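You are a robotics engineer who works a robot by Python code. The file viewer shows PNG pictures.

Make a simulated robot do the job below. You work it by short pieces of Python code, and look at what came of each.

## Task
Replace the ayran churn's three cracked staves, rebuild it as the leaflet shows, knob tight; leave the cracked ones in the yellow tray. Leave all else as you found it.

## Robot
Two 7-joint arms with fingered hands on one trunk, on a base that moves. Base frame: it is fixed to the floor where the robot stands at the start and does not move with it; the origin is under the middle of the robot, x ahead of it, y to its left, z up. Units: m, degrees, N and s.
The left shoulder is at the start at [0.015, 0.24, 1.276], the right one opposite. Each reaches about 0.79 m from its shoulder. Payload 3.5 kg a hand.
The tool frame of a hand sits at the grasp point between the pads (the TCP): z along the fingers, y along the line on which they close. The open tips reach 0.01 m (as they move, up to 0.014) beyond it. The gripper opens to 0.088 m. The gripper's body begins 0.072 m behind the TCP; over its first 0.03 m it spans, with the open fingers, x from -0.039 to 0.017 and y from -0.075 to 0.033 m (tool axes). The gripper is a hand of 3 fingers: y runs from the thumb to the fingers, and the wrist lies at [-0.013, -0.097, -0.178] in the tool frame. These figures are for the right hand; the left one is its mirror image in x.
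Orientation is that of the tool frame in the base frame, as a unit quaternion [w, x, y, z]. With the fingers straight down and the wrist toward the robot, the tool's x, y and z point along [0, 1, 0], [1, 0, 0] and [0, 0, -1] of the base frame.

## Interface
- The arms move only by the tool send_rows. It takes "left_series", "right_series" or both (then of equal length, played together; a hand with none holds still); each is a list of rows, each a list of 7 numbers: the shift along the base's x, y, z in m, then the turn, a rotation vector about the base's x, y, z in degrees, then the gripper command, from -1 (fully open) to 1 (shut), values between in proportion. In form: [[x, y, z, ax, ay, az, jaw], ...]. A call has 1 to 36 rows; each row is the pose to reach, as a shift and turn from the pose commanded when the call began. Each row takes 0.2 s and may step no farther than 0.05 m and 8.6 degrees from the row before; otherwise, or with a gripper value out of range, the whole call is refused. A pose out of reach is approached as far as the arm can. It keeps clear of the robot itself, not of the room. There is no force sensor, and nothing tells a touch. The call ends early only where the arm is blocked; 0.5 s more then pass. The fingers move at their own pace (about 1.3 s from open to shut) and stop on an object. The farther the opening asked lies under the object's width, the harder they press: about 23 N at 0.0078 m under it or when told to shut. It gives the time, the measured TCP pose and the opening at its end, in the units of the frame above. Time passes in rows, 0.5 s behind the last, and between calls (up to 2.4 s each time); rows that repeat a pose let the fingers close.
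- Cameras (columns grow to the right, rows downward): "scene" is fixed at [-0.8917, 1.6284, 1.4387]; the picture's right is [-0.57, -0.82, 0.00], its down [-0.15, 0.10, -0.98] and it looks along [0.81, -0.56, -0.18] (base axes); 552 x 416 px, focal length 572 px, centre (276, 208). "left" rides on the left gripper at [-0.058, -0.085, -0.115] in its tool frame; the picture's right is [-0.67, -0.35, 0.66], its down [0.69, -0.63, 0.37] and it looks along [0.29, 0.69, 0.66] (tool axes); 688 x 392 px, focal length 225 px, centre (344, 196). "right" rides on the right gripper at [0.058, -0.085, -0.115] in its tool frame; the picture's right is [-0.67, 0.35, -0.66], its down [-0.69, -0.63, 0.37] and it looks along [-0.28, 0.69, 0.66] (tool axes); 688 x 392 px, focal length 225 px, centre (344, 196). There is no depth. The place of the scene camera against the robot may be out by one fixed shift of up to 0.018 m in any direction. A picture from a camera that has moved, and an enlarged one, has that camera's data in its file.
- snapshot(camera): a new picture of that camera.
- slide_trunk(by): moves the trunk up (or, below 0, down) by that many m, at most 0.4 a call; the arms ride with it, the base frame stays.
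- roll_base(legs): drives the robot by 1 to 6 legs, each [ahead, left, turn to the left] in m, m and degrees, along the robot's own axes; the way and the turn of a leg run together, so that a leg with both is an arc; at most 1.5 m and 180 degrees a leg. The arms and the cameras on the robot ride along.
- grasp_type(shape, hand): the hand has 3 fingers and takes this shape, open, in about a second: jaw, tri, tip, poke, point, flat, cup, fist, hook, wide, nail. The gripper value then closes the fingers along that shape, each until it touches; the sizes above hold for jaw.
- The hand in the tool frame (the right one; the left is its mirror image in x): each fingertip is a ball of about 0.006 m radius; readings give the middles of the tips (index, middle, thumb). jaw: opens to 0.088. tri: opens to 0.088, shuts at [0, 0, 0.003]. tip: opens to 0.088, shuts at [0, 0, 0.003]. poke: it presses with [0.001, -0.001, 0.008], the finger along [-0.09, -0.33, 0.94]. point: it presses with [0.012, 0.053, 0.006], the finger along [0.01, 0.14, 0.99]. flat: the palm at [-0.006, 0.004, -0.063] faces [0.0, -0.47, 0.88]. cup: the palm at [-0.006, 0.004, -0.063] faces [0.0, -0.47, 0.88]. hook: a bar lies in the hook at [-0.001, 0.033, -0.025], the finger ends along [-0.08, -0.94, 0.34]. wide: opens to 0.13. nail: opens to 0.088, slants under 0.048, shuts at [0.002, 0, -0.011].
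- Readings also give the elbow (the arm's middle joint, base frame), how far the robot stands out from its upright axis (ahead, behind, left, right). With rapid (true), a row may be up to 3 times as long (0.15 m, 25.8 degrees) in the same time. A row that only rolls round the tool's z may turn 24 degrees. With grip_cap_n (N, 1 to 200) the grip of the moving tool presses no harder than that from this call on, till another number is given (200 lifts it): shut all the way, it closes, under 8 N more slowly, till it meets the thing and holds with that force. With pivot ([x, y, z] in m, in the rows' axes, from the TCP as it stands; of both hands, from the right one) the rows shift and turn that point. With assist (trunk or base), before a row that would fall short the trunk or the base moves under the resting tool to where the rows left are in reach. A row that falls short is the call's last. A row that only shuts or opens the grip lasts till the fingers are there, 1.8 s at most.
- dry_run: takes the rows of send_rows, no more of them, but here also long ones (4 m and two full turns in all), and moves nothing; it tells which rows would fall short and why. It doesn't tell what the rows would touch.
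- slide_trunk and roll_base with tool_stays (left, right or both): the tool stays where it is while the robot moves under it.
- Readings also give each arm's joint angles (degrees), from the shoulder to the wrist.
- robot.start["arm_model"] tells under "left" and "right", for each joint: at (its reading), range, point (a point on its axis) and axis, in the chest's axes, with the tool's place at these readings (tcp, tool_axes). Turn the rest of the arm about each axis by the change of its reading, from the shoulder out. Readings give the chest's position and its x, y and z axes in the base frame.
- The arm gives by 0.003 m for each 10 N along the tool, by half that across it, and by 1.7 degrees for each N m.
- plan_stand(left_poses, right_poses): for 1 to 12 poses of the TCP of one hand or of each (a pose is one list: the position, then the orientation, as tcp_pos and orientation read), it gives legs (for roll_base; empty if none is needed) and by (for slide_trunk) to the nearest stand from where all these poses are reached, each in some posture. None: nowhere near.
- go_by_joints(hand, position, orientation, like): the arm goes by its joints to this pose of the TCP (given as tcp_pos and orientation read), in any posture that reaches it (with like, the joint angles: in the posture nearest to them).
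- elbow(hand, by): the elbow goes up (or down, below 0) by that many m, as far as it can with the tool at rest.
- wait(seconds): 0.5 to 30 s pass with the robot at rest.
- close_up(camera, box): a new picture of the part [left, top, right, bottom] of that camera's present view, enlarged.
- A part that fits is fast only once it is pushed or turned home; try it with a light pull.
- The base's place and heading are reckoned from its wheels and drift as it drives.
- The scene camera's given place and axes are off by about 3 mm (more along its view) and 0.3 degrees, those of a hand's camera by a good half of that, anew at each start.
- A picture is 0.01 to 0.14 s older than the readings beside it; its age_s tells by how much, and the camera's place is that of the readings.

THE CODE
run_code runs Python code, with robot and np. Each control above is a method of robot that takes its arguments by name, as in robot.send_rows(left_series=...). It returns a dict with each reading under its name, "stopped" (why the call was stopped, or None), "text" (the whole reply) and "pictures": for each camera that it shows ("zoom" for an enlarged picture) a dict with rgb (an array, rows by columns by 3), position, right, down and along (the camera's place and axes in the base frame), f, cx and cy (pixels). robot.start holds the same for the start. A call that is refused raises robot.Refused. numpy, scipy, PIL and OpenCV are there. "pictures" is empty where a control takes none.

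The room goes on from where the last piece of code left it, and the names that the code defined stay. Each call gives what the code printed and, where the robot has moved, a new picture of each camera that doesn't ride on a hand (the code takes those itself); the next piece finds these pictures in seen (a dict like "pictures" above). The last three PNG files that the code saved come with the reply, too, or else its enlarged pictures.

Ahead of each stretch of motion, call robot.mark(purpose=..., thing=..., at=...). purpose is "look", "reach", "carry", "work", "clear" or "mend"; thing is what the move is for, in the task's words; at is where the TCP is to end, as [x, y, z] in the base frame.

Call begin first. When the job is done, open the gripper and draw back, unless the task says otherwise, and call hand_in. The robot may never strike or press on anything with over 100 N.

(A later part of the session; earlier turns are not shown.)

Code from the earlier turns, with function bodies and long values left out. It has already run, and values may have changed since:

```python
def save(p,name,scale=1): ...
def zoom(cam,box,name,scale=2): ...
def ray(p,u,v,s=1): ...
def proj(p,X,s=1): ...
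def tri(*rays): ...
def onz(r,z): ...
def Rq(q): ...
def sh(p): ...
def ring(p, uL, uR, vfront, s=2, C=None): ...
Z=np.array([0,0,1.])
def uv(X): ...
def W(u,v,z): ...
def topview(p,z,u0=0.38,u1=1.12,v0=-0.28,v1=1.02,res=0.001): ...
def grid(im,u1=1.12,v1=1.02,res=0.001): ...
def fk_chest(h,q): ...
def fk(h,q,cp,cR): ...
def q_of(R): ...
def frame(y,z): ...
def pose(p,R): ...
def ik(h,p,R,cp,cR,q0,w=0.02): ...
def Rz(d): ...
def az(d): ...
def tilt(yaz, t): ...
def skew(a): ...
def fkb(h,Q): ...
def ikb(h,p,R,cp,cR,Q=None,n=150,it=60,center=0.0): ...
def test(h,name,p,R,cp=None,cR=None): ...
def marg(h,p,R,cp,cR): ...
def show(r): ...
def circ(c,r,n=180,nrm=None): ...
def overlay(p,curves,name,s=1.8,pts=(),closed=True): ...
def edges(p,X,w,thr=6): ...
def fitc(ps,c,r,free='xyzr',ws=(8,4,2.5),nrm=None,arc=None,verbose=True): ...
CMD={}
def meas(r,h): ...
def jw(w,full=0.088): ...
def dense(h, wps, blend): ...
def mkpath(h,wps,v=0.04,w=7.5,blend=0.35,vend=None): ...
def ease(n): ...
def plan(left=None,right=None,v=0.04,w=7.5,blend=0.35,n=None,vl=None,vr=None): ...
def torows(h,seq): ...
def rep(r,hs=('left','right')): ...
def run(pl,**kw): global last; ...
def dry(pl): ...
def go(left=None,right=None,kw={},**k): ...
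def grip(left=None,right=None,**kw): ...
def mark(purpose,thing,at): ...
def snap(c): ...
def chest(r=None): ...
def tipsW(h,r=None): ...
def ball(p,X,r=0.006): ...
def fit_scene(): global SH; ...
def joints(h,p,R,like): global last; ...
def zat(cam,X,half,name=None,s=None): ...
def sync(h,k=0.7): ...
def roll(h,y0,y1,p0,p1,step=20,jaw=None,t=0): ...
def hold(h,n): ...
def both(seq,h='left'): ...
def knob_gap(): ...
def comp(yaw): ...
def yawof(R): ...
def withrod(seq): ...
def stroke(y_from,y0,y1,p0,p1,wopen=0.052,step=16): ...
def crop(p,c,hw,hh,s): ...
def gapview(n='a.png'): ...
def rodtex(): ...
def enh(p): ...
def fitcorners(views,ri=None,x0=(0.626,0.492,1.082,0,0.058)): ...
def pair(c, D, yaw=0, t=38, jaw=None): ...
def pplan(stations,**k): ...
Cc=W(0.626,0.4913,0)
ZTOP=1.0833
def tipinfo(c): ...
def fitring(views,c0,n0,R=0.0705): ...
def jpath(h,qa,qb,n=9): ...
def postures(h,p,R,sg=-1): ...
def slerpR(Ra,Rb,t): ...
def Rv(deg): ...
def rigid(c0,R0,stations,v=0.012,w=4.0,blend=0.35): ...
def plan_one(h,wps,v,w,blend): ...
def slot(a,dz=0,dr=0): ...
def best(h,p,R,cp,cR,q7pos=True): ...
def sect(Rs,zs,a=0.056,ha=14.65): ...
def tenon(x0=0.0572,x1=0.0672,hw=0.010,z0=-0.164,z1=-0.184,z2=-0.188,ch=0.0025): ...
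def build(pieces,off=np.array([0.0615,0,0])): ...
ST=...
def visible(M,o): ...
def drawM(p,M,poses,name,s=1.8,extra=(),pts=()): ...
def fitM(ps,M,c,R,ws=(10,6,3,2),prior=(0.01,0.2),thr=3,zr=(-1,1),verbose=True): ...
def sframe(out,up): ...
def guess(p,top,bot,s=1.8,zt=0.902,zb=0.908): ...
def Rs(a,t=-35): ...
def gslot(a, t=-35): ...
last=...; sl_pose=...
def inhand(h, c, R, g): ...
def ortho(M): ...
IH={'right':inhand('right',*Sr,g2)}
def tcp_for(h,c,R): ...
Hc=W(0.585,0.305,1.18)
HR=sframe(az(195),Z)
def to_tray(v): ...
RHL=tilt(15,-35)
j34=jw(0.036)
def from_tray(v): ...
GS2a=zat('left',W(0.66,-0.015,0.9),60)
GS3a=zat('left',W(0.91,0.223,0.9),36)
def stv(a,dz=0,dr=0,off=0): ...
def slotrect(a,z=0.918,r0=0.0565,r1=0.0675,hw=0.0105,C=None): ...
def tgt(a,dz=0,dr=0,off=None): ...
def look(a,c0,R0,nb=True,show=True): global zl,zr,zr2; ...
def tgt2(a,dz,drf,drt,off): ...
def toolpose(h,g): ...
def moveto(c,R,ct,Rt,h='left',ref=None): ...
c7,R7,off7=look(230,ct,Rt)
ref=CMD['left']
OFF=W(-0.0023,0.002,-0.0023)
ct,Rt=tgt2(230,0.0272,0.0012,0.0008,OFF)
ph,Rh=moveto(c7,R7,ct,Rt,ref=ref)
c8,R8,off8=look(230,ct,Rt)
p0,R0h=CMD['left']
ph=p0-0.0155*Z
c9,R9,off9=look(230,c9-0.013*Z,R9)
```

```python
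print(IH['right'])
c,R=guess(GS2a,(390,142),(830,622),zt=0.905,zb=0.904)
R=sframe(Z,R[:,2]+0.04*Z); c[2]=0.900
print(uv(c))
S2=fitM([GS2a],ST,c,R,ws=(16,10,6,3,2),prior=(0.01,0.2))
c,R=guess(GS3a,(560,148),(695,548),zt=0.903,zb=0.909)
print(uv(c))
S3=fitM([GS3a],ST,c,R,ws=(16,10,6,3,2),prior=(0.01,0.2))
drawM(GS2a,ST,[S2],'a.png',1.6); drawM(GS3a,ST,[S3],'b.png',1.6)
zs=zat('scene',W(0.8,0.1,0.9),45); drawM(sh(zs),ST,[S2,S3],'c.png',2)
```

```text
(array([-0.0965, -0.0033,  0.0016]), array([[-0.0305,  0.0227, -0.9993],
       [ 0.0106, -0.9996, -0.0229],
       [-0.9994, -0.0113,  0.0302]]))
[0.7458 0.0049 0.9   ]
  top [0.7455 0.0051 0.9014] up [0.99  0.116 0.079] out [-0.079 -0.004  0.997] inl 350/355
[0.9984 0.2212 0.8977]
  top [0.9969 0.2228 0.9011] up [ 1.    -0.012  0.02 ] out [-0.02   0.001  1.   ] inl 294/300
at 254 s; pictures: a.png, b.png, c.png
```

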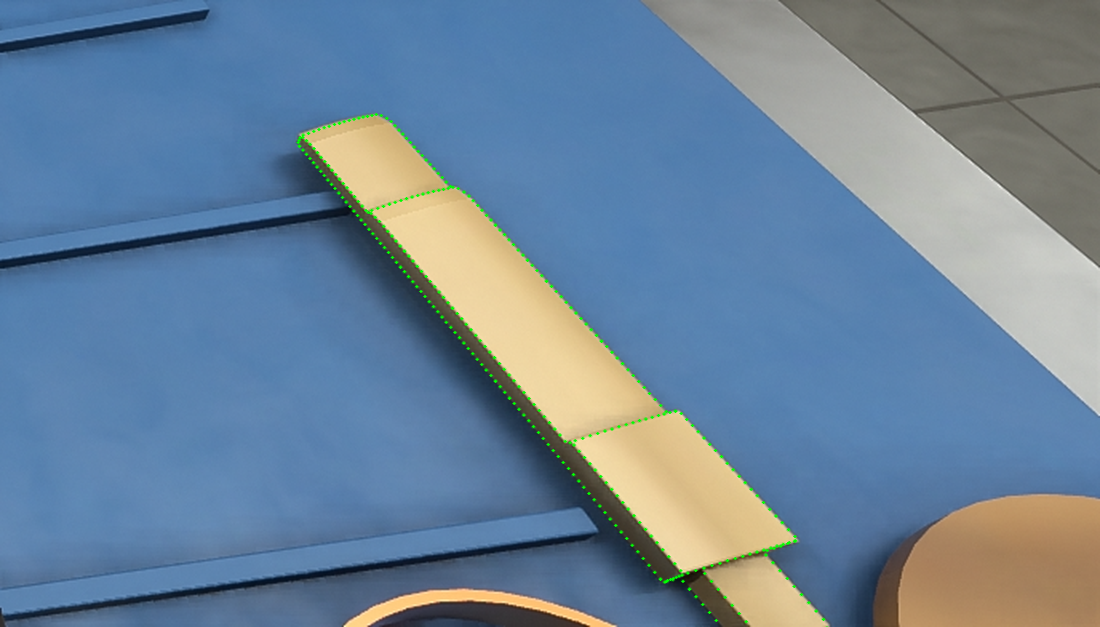

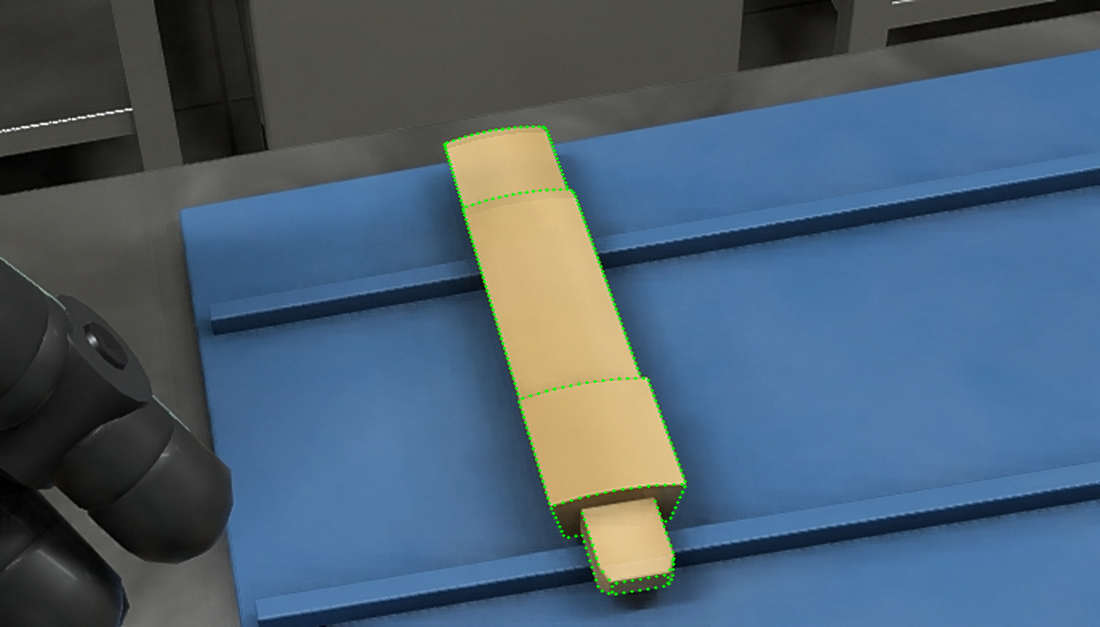

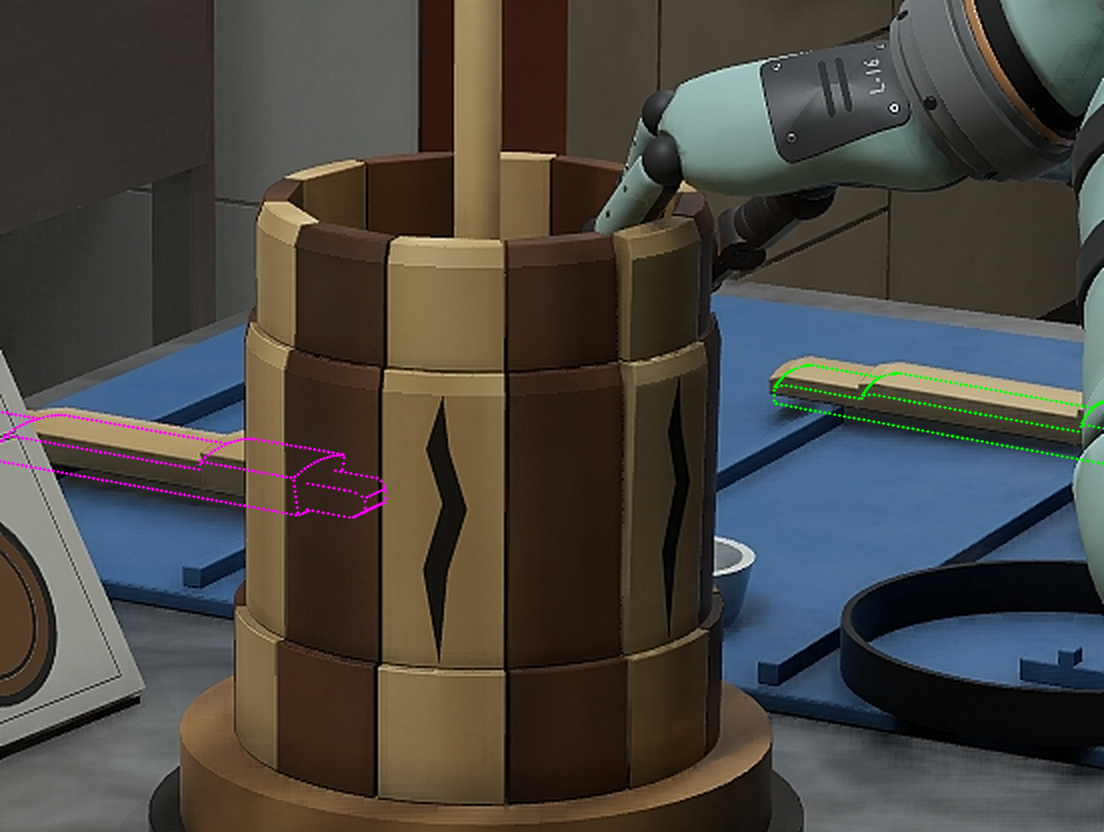

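```python
S2=fitM([GS2a,sh(zs)],ST,S2[0]+0.003*Z,S2[1],ws=(8,5,3,2),prior=(0.01,0.2))
pm,Rm=meas(last,'right'); print([(Rm.T@(t-pm)).round(4) for t in tipsW('right')])
def sgrip(S,d=0.095,lean=15,dz=0.003):
    c,R=S; up=R[:,2]; out=R[:,0]
    zt=-out*np.cos(np.radians(lean))+up*np.sin(np.radians(lean))
    Rh=frame(np.cross(out,up),zt)
    return c-d*up+dz*Z,Rh
pg,Rg=sgrip(S2); print(uv(pg),uv(Rg[:,1]),uv(Rg[:,2]))
Rmid=slerpR(CMD['right'][1],Rg,0.5)
wayR=[(W(0.57,0.13,1.05),Rmid,None),(pg-0.06*Rg[:,2],Rg,None)]
r=dry(plan(right=wayR+[(pg,Rg,None)]))
p0,R0h=CMD['left']
def pin(a,t=-35,d=0.0135): 
    return Cc+W(-0.001,0.001,0)+0.0595*az(a)+(ZTOP-d)*Z,Rs(a,t)
p170,R170=pin(170)
wayL=[(p0-0.05*R0h[:,2]+0.015*Z,R0h,None),(p170-0.04*R170[:,2]+0.01*Z,R170,None)]
print([uv(w[0]) for w in wayL])
r=dry(plan(left=wayL+[(p170,R170,None)]))
```

```text
top [0.744  0.0084 0.9057] up [0.994 0.096 0.054] out [-0.053 -0.012  0.999] inl 535/584
[array([0.0049, 0.0355, 0.0039]), array([-0.0092,  0.0356,  0.0026]), array([-0.0002, -0.037 ,  0.0027])]
[ 0.6496 -0.0008  0.9036] [-0.0966  0.9953  0.0073] [ 0.3082  0.0369 -0.9506]
dry 13 every row is in reach
right fingertips at the last pose, as now bent (base frame): [[0.564, 0.31, 0.899], [0.575, 0.317, 0.904], [0.606, 0.25, 0.901]]
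[array([0.5512, 0.47  , 1.1063]), array([0.5704, 0.5252, 1.1126])]
dry 12 every row is in reach
left fingertips at the last pose, as now bent (base frame): [[0.299, 0.695, 1.07], [0.296, 0.708, 1.063], [0.284, 0.694, 1.07]]
at 254 s; pictures: scene
```

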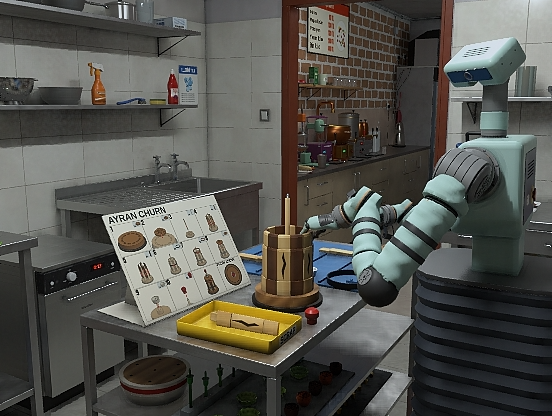

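```python
p0,R0h=CMD['left']
mark('work','spare stave pressed home',p0-0.003*Z)
run({'left':[(p0-0.003*Z,R0h,1.0),(p0+0.001*Z,R0h,1.0)]})
mark('clear','spare stave',p0+0.05*Z)
grip(left=j34)
wayL=[(p0-0.012*R0h[:,2]+0.042*Z,R0h,None),(p170-0.025*R170[:,2]+0.02*Z,R170,None)]
pre=pg-0.06*Rg[:,2]
mark('reach','cracked stave and second spare stave',wayL[-1][0])
go(left=wayL,right=[(W(0.57,0.13,1.05),Rmid,None),(pre,Rg,jw(0.058))],vl=0.02)
zr=zat('right',S2[0]-0.09*S2[1][:,2],110); zl=zat('left',sl_pose(170)[0]-0.06*Z,80); zs=zat('scene',Cc+1.0*Z,50)
S2b=fitM([zr,GS2a],ST,*S2,ws=(10,6,3,2))
S2r=fitM([zr],ST,*S2b,ws=(6,3,2),prior=(0.002,0.02))
K=fitM([zl,sh(zs)],ST,*sl_pose(170),ws=(8,5,3,2),zr=(-0.166,1))
print(uv(sl_pose(170)[0]))
drawM(zr,ST,[S2b],'a.png',1.6,pts=[pg]); drawM(zl,ST,[K],'b.png',1.6,pts=[p170]); drawM(sh(zs),ST,[K],'c.png',2)
```

```text
t 254.4 stopped None
  left [0.5771 0.4494 1.0561] err mm [-0.1  0.3  1. ] rot 0.3 w 0.0032 q [  25   28  -37  131   30 -117  144] el [0.3  0.69 1.03]
t 255.9 stopped None
  left [0.5769 0.449  1.0554] err mm [-0.3 -0.1  0.3] rot 0.2 w 0.0349 q [  25   28  -37  131   30 -117  144] el [0.3  0.68 1.03]
t 259.2 stopped None
  left [0.5701 0.5168 1.1102] err mm [ 1.3  0.  -0.1] rot 0.3 w 0.0355 q [ 27  53 -10 119  95 -82  68] el [0.28 0.8  1.12]
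  right [ 0.6316 -0.0039  0.9606] err mm [ 0.5 -0.9 -0.1] rot 0.3 w 0.0602 q [  94   61 -141   73    3   53   19] el [ 0.39 -0.09  1.34]
  top [0.745  0.0053 0.9016] up [0.993 0.099 0.057] out [-0.056 -0.017  0.998] inl 556/662
  top [0.7469 0.0073 0.8989] up [0.992 0.074 0.099] out [-0.088 -0.144  0.986] inl 279/316
  top [0.5655 0.5041 1.0824] up [ 0.02  -0.019  1.   ] out [-0.994  0.105  0.022] inl 316/457
[0.5654 0.502  1.0833]
at 259 s; pictures: scene, a.png, b.png, c.png
```

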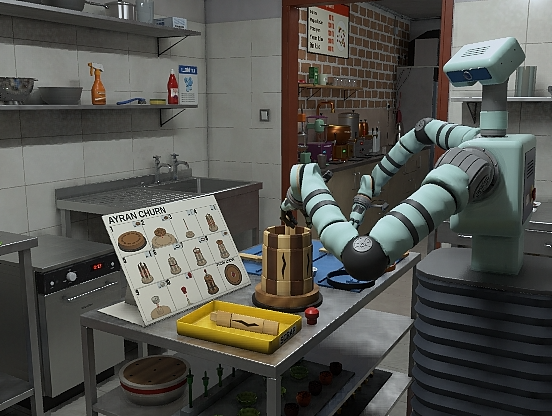

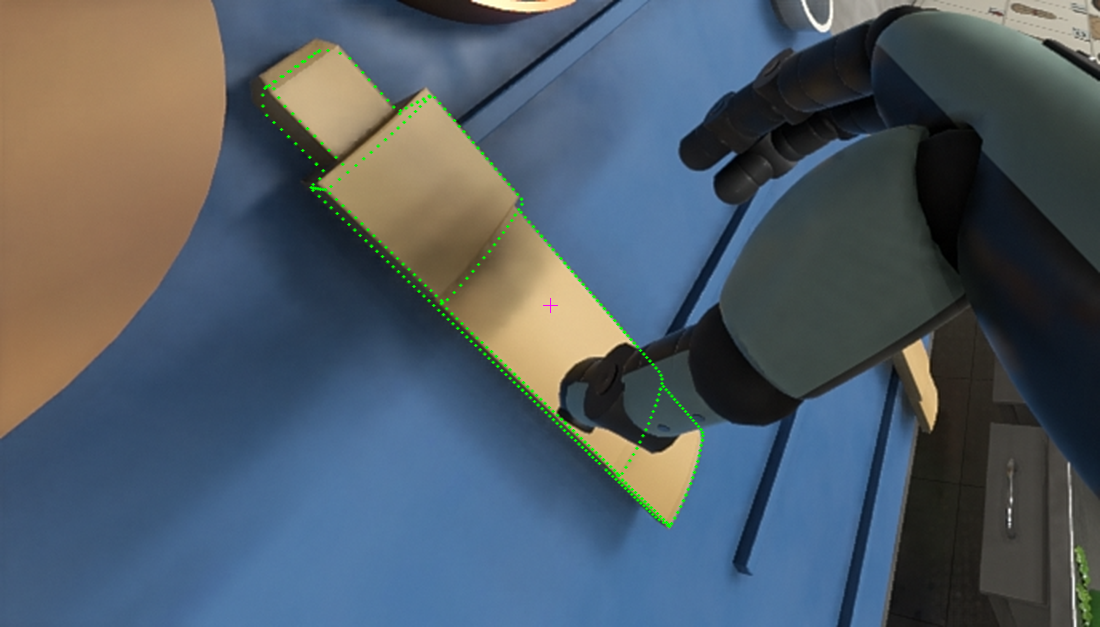

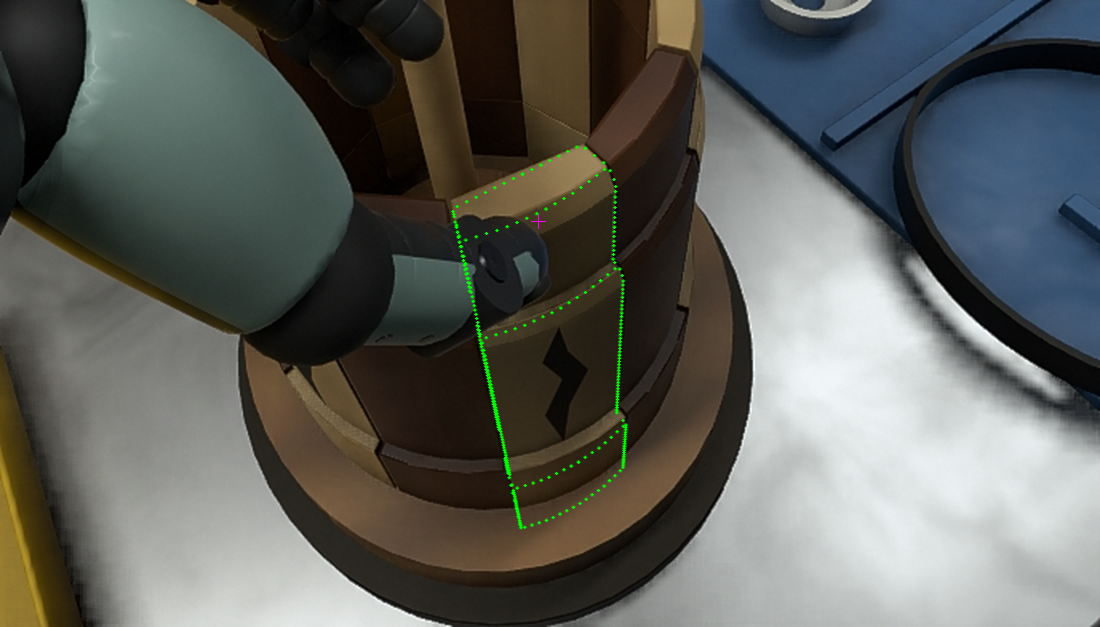

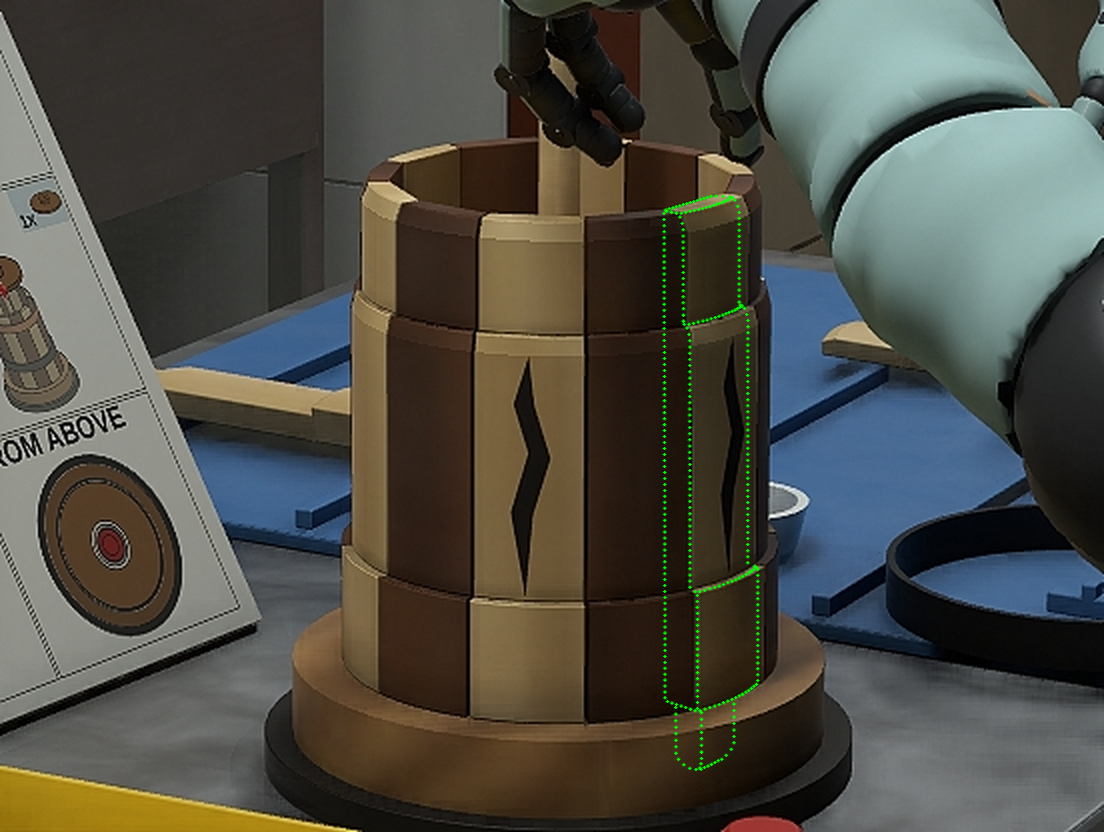

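```python
pg,Rg=sgrip(S2b,dz=0.003); print(uv(pg))
mark('reach','cracked stave and second spare stave',p170)
go(left=[(p170-0.008*R170[:,2]+0.006*Z,R170,None),(p170,R170,None)],right=[(pg,Rg,None)],vl=0.012,vr=0.016)
grip(left=1.0,right=1.0)
zr=zat('right',S2[0]-0.09*S2[1][:,2],170); zl=zat('left',sl_pose(170)[0]-0.06*Z,80)
S2c=fitM([zr],ST,*S2b,ws=(14,10,6,3,2),prior=(0.002,0.03))
IH['right']=inhand('right',*S2c,zr); print(IH['right'])
drawM(zr,ST,[S2c],'a.png',1.6); save(zl,'b.png',1.6)
pH2,RH2=tcp_for('right',Hc,HR); print(uv(pH2),uv(RH2[:,2]))
wayR=[(pg+0.05*Z,Rg,None),(W(0.60,0.13,1.04),slerpR(Rg,RH2,0.45),None),(pH2,RH2,None)]
r=dry(plan(right=wayR))
```

```text
[ 0.6507 -0.0041  0.8991]
t 260.9 stopped None
  left [0.5677 0.5033 1.0721] err mm [1.3 0.6 2.3] rot 0.3 w 0.0355 q [ 24  49 -13 119  88 -80  66] el [0.28 0.78 1.09]
  right [ 0.6509 -0.0066  0.9   ] err mm [ 0.2 -2.5  0.9] rot 0.2 w 0.0602 q [  78   56 -124   58   -9   56   23] el [ 0.4  -0.09  1.26]
t 263.0 stopped None
  left [0.5667 0.5035 1.0718] err mm [0.3 0.9 2. ] rot 0.2 w 0.003 q [ 23  49 -13 119  88 -80  66] el [0.27 0.78 1.1 ]
  right [ 0.6524 -0.0054  0.8996] err mm [ 1.7 -1.2  0.5] rot 0.4 w 0.0302 q [  78   56 -124   57   -9   56   23] el [ 0.4  -0.09  1.26]
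  top [0.7416 0.0046 0.9025] up [0.994 0.1   0.046] out [-0.041 -0.051  0.998] inl 283/312
(array([-0.0875, -0.0011,  0.025 ]), array([[-0.267 ,  0.0067, -0.9637],
       [-0.0354, -0.9994,  0.0029],
       [-0.9631,  0.0348,  0.267 ]]))
[0.584  0.3061 1.089 ] [0.9393 0.2156 0.267 ]
dry 14 every row is in reach
right fingertips at the last pose, as now bent (base frame): [[0.384, 0.546, 1.085], [0.382, 0.544, 1.099], [0.41, 0.512, 1.09]]
at 263 s; pictures: scene, a.png, b.png
```

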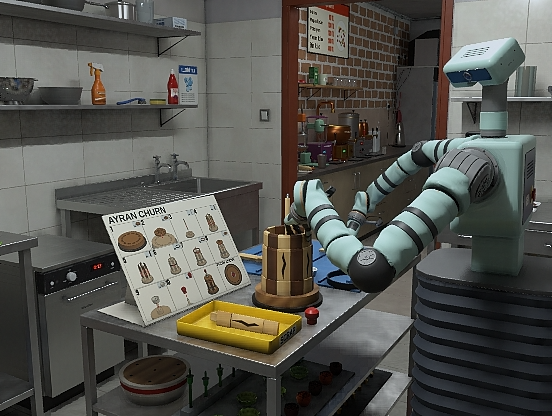

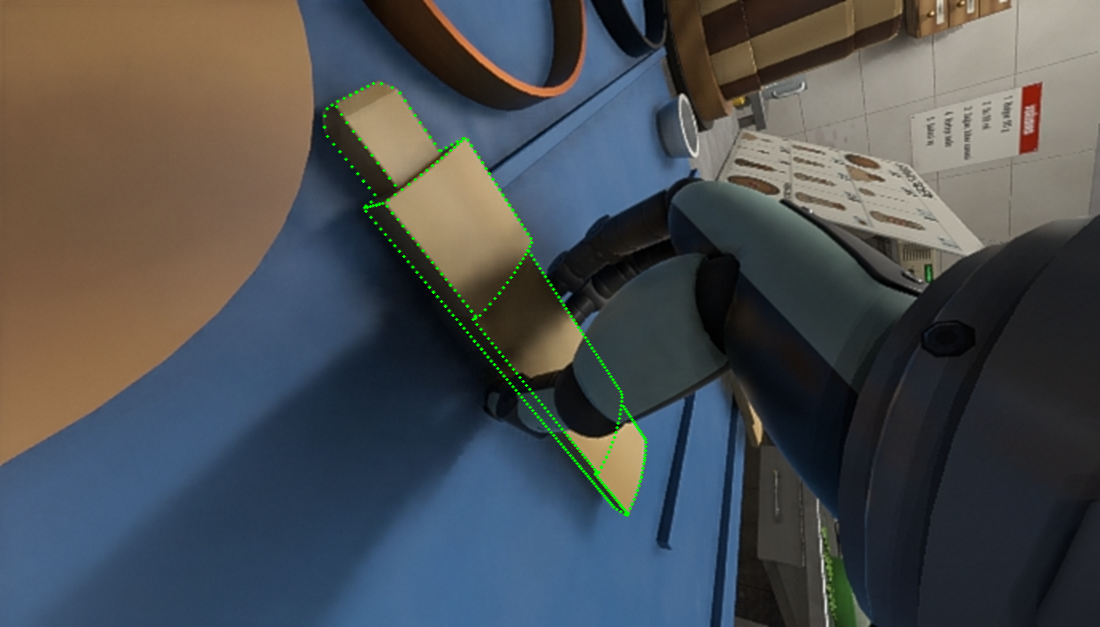

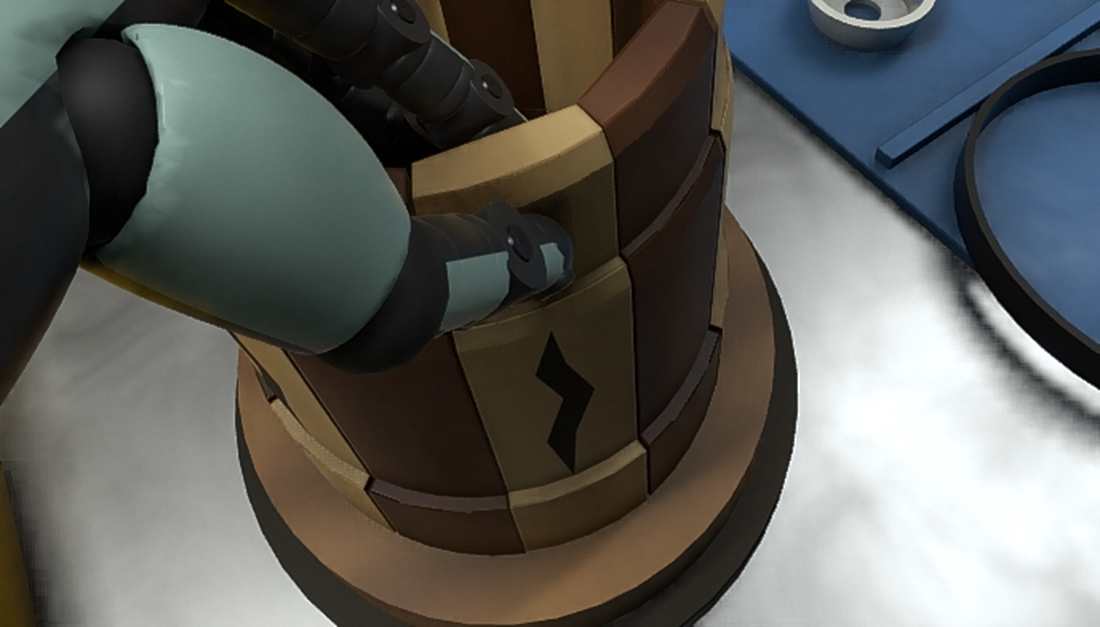

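```python
wl=[(p170+0.034*Z,R170,None),(p170+0.04*Z+0.045*az(170),R170,None)]
mark('carry','cracked stave out of the churn, spare off the mat',wl[-1][0])
go(left=wl,right=[(pg+0.07*Z,Rg,None)],vl=0.011,vr=0.012,blend=0.2)
zs=zat('scene',Cc+1.0*Z,50,'c.png')
zr=zat('right',S2[0]-0.09*S2[1][:,2]+0.07*Z,170); zl=zat('left',CMD['left'][0]-0.06*Z,80)
S2d=fitM([zr],ST,S2c[0]+0.07*Z,S2c[1],ws=(14,10,6,3,2),prior=(0.002,0.03))
IH['right']=inhand('right',*S2d,zr); print(IH['right'])
drawM(zr,ST,[S2d],'a.png',1.6); save(zl,'b.png',1.6)
```

```text
t 265.2 stopped None
  left [0.5236 0.5098 1.1093] err mm [ 1.5 -0.6 -0.5] rot 0.2 w 0.0028 q [ 20  56  -8 130  94 -82  74] el [0.26 0.81 1.12]
  right [ 0.6517 -0.0053  0.9702] err mm [ 1.  -1.1  1.1] rot 0.3 w 0.0251 q [  88   63 -127   67  -13   56   29] el [ 0.39 -0.1   1.32]
  top [0.7403 0.0009 0.9753] up [0.995 0.083 0.056] out [-0.056 -0.005  0.998] inl 301/325
(array([-0.0877, -0.0016,  0.0231]), array([[-0.2567,  0.0094, -0.9665],
       [ 0.0125, -0.9998, -0.013 ],
       [-0.9663, -0.0154,  0.2565]]))
at 265 s; pictures: scene, c.png, a.png, b.png
```

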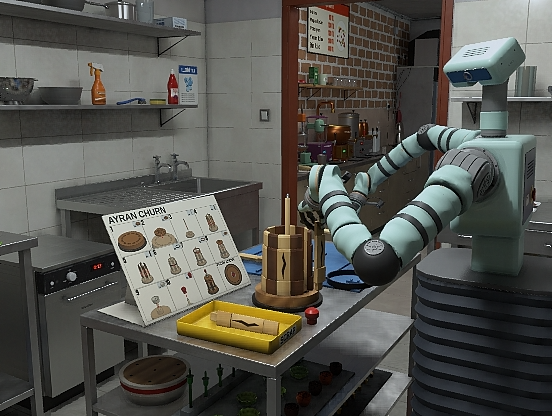

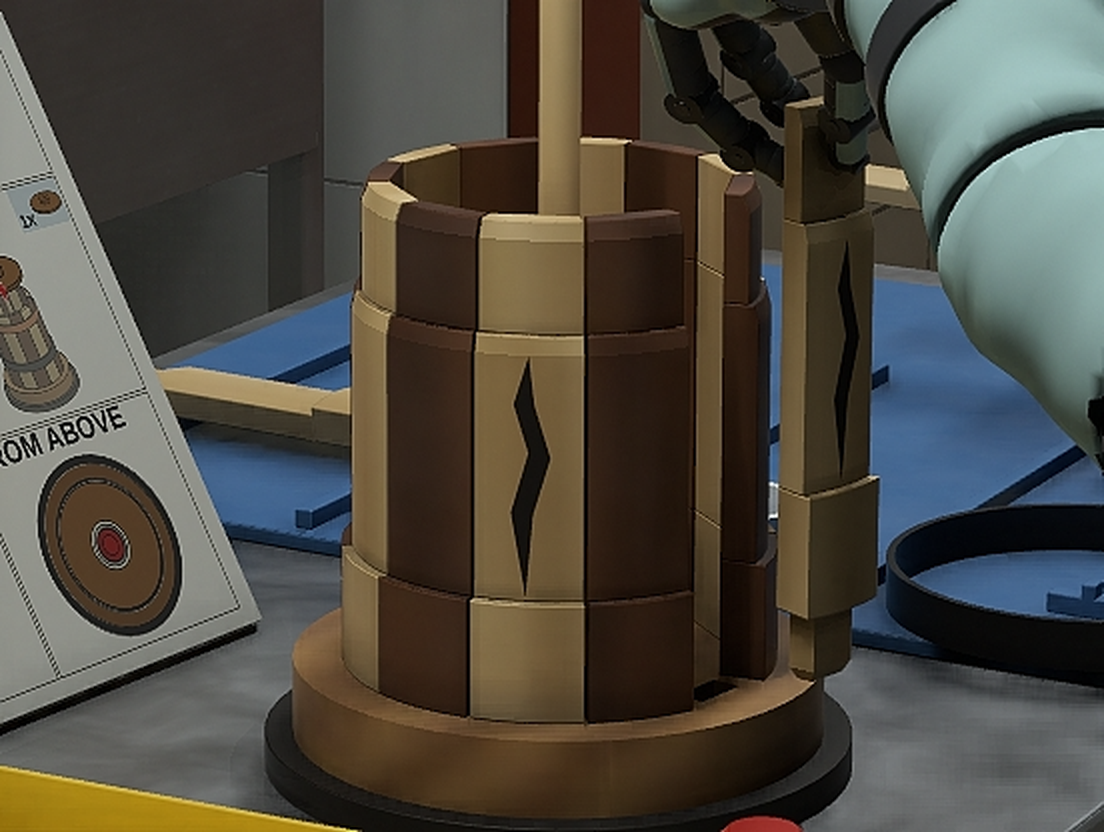

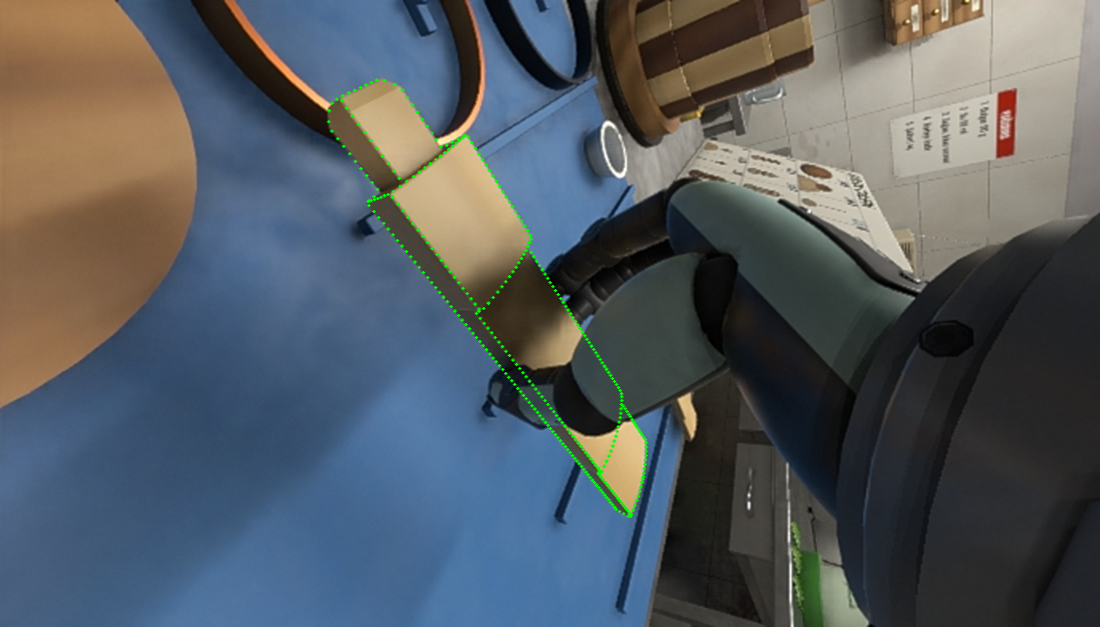

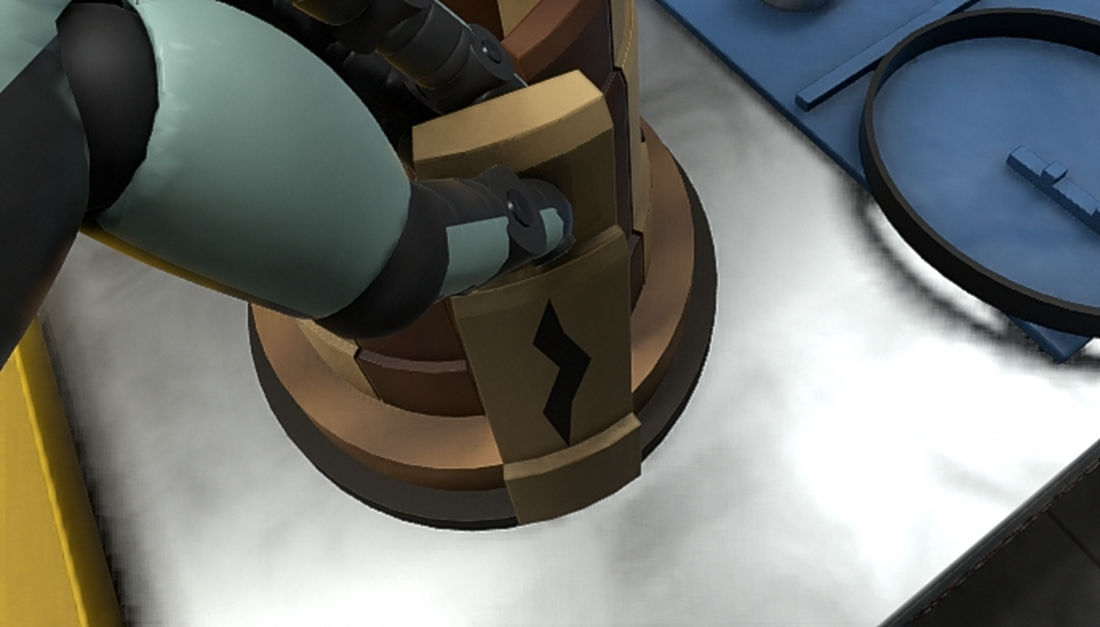

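```python
zt=zat('scene',W(0.6,0.74,0.91),36)
T1=fitM([sh(zt)],ST,W(0.527,0.722,0.900),sframe(az(92)+0.27*Z,-az(2)),ws=(16,10,6,3,2),prior=(0.005,0.1))
drawM(sh(zt),ST,[T1],'a.png',2)
print(uv(T1[0]-0.165*T1[1][:,2]))
def lay(v): return [(W(0.515,0.67,1.115),tilt(-52,-18),None),(W(0.525,v,1.055),tilt(-76,15),None),(W(0.545,v,0.975),tilt(-90,42),None),(W(0.541,v,0.935),tilt(-91,47),None),(W(0.536,v,0.905),tilt(-91,49),None)]
wl=[(W(0.512,0.565,1.125),tilt(-32,-35),None)]+lay(0.763)[:3]
pH2,RH2=tcp_for('right',Hc,HR)
wr=[(W(0.61,0.13,1.05),slerpR(Rg,RH2,0.45),None),(pH2,RH2,None)]
pl=plan(left=wl,right=wr,v=0.032,w=6.5); r=dry(pl)
```

```text
top [0.5237 0.7274 0.8983] up [-0.998 -0.061 -0.008] out [-0.061  0.966  0.249] inl 282/290
[0.6884 0.7374 0.8996]
dry 20 every row is in reach
left fingertips at the last pose, as now bent (base frame): [[0.159, 0.92, 0.969], [0.17, 0.923, 0.98], [0.154, 0.936, 0.974]]
right fingertips at the last pose, as now bent (base frame): [[0.386, 0.544, 1.085], [0.383, 0.543, 1.099], [0.41, 0.514, 1.09]]
at 265 s; pictures: scene, a.png
```

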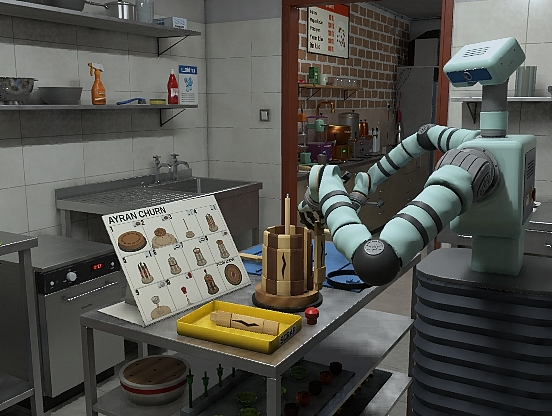

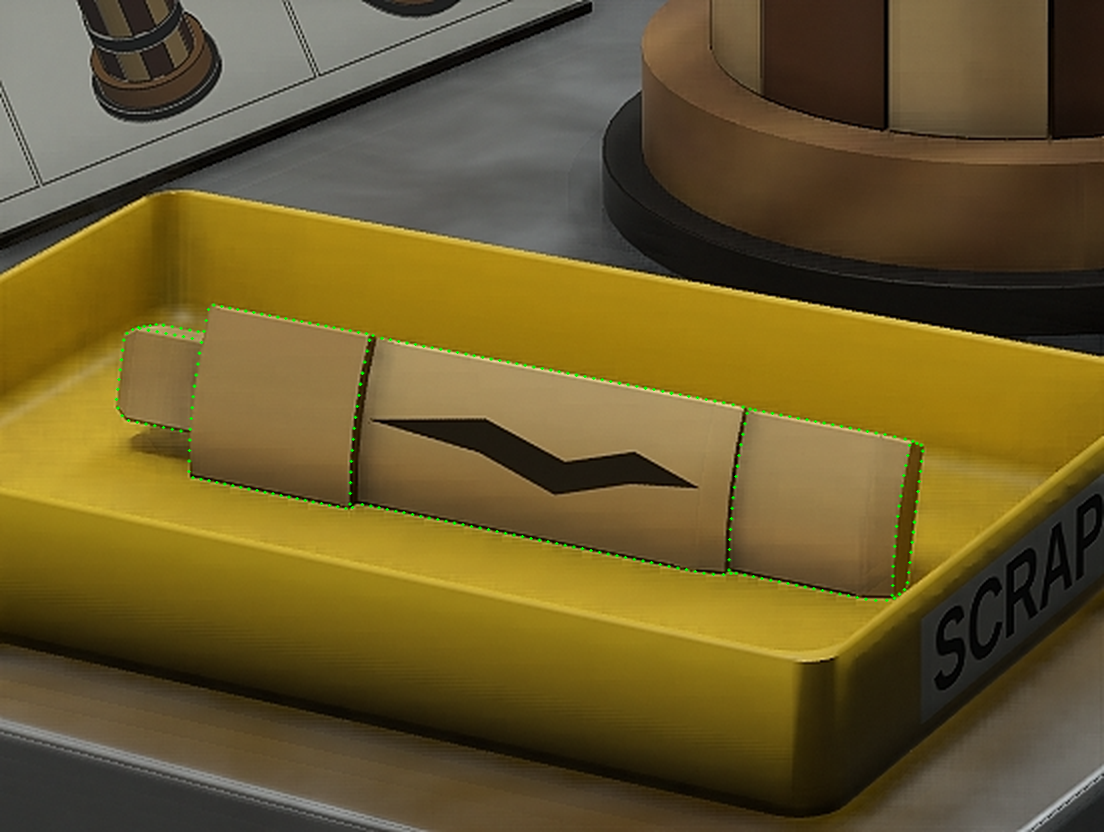

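```python
def lay(v): return [(W(0.515,0.67,1.115),tilt(-52,-18),None),(W(0.525,v,1.055),tilt(-76,15),None),(W(0.545,v,0.978),tilt(-89,42),None),(W(0.541,v,0.935),tilt(-89,47),None),(W(0.536,v,0.904),tilt(-89,49),None)]
wl=[(W(0.512,0.565,1.125),tilt(-32,-35),None)]+lay(0.768)[:3]
pl=plan(left=wl,right=wr,v=0.032,w=6.5)
mark('carry','cracked stave to the yellow tray, spare upright',wl[-1][0])
run(pl)
zt=zat('scene',W(0.6,0.76,0.93),45,'a.png')
gl=snap('left'); save(gl,'b.png',1.6)
gr=snap('right'); save(gr,'c.png',1.6)
```

```text
t 270.5 stopped None
  left [0.546  0.7687 0.9793] err mm [1.  0.7 1.3] rot 0.4 w 0.0034 q [   8   28   36   96  112 -117  -77] el [0.2  0.72 1.01]
  right [0.5852 0.3047 1.0902] err mm [ 0.2 -0.8  0.9] rot 0.3 w 0.0243 q [ 19  34 -41 114 -36   2 -27] el [ 0.25 -0.05  1.03]
at 271 s; pictures: scene, a.png, b.png, c.png
```

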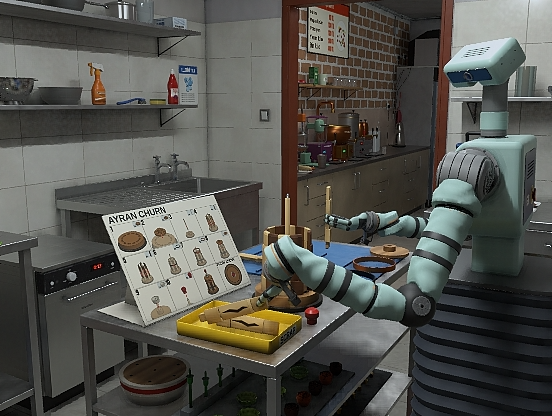

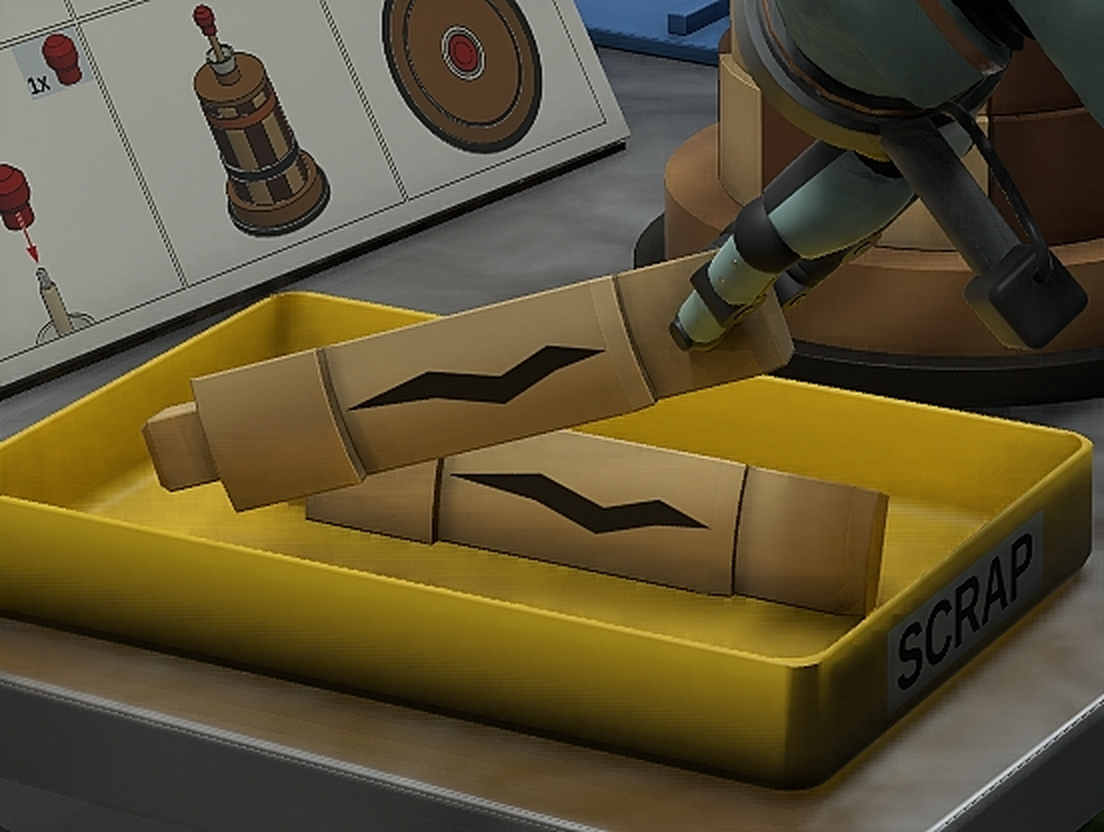

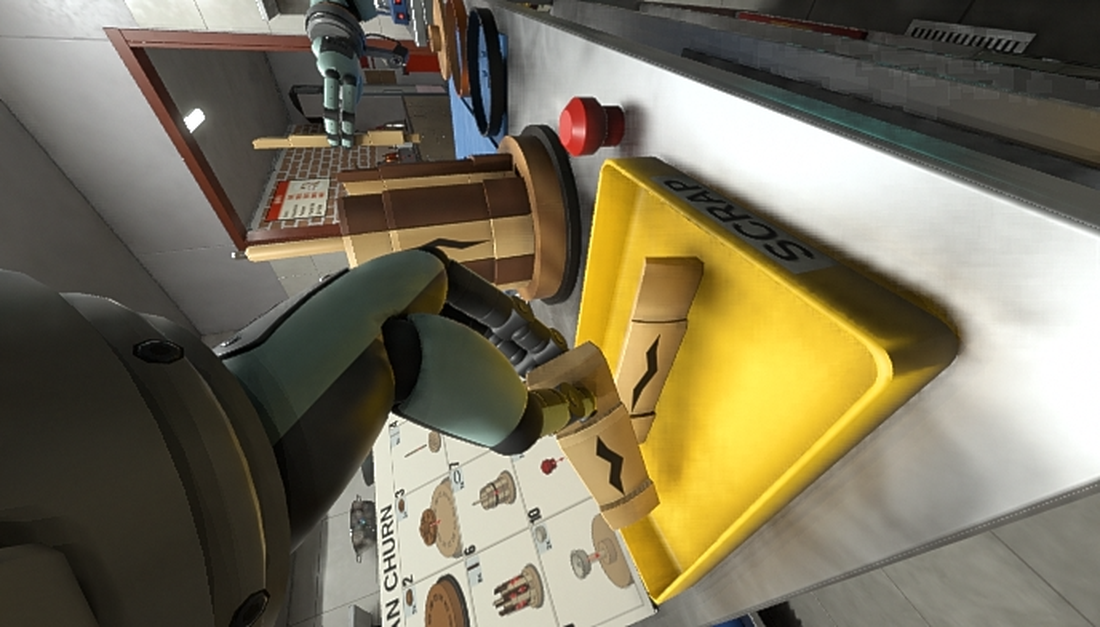

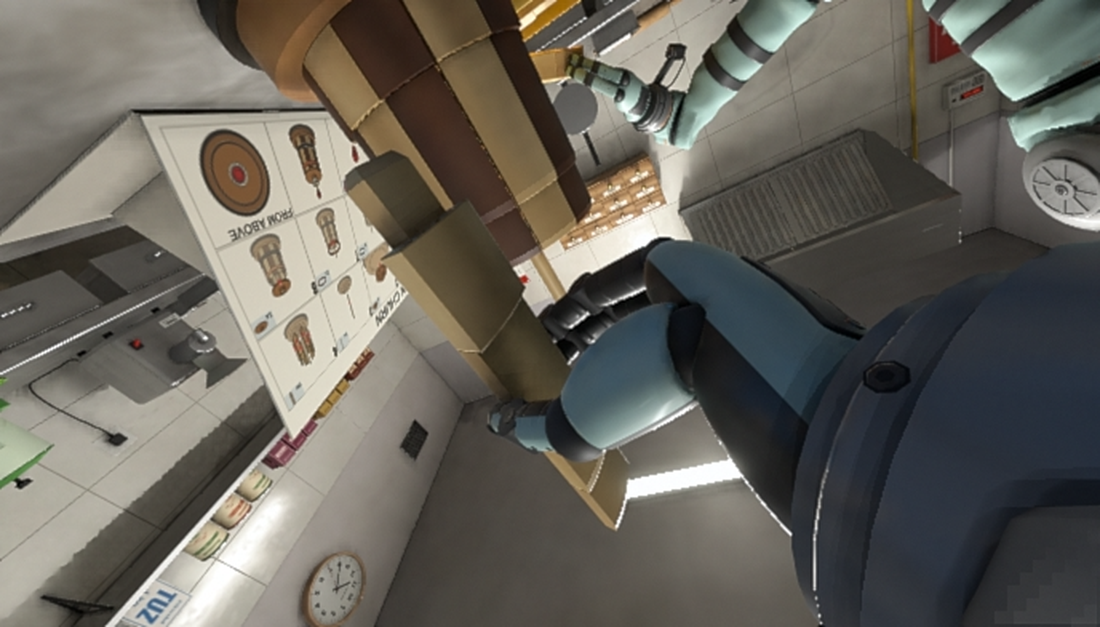

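```python
mark('carry','cracked stave into the yellow tray',W(0.536,0.768,0.904))
go(left=lay(0.768)[3:],v=0.02)
mark('clear','cracked stave in the yellow tray',W(0.52,0.768,0.96))
grip(left=jw(0.024))
pHL=Hc-0.0135*Z-0.002*az(195)
ft=from_tray(0.768); ft[1]=(ft[1][0],ft[1][1],j34)
way=ft+[(W(0.52,0.50,1.20),tilt(-20,-35),None),(W(0.555,0.39,1.225),tilt(5,-35),None),(pHL-0.04*RHL[:,2],RHL,None)]
pl=plan(left=way); r=dry(pl)
mark('reach','second spare stave',pHL-0.04*RHL[:,2])
run(pl)
zt=zat('scene',W(0.6,0.76,0.93),45,'c.png')
zl=zat('left',Hc-0.04*Z,50); zr=zat('right',Hc-0.09*Z,130)
c1,R1=fitM([zl,zr],ST,Hc,HR,ws=(12,6,3,2))
drawM(zl,ST,[(c1,R1)],'a.png',1.6,pts=[pHL]);drawM(zr,ST,[(c1,R1)],'b.png',1.6)
```

```text
t 271.9 stopped None
  left [0.5362 0.7672 0.9039] err mm [ 0.2 -0.8 -0.1] rot 0.3 w 0.0034 q [   7   16   44   90  104 -114 -100] el [0.2  0.67 0.99]
t 273.2 stopped None
  left [0.5359 0.7674 0.9037] err mm [-0.1 -0.6 -0.3] rot 0.2 w 0.0261 q [   7   16   44   90  104 -114 -100] el [0.2  0.67 0.99]
dry 22 every row is in reach
left fingertips at the last pose, as now bent (base frame): [[0.398, 0.556, 1.2], [0.39, 0.565, 1.192], [0.366, 0.534, 1.199]]
t 278.3 stopped None
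  left [0.5823 0.3276 1.2002] err mm [ 1.3 -0.1  0.9] rot 0.2 w 0.0362 q [  74   41  -50  122   80 -107  146] el [0.44 0.68 1.24]
  top [0.5839 0.3052 1.1821] up [-0.021  0.011  1.   ] out [-0.957 -0.289 -0.017] inl 422/566
at 278 s; pictures: scene, c.png, a.png, b.png
```

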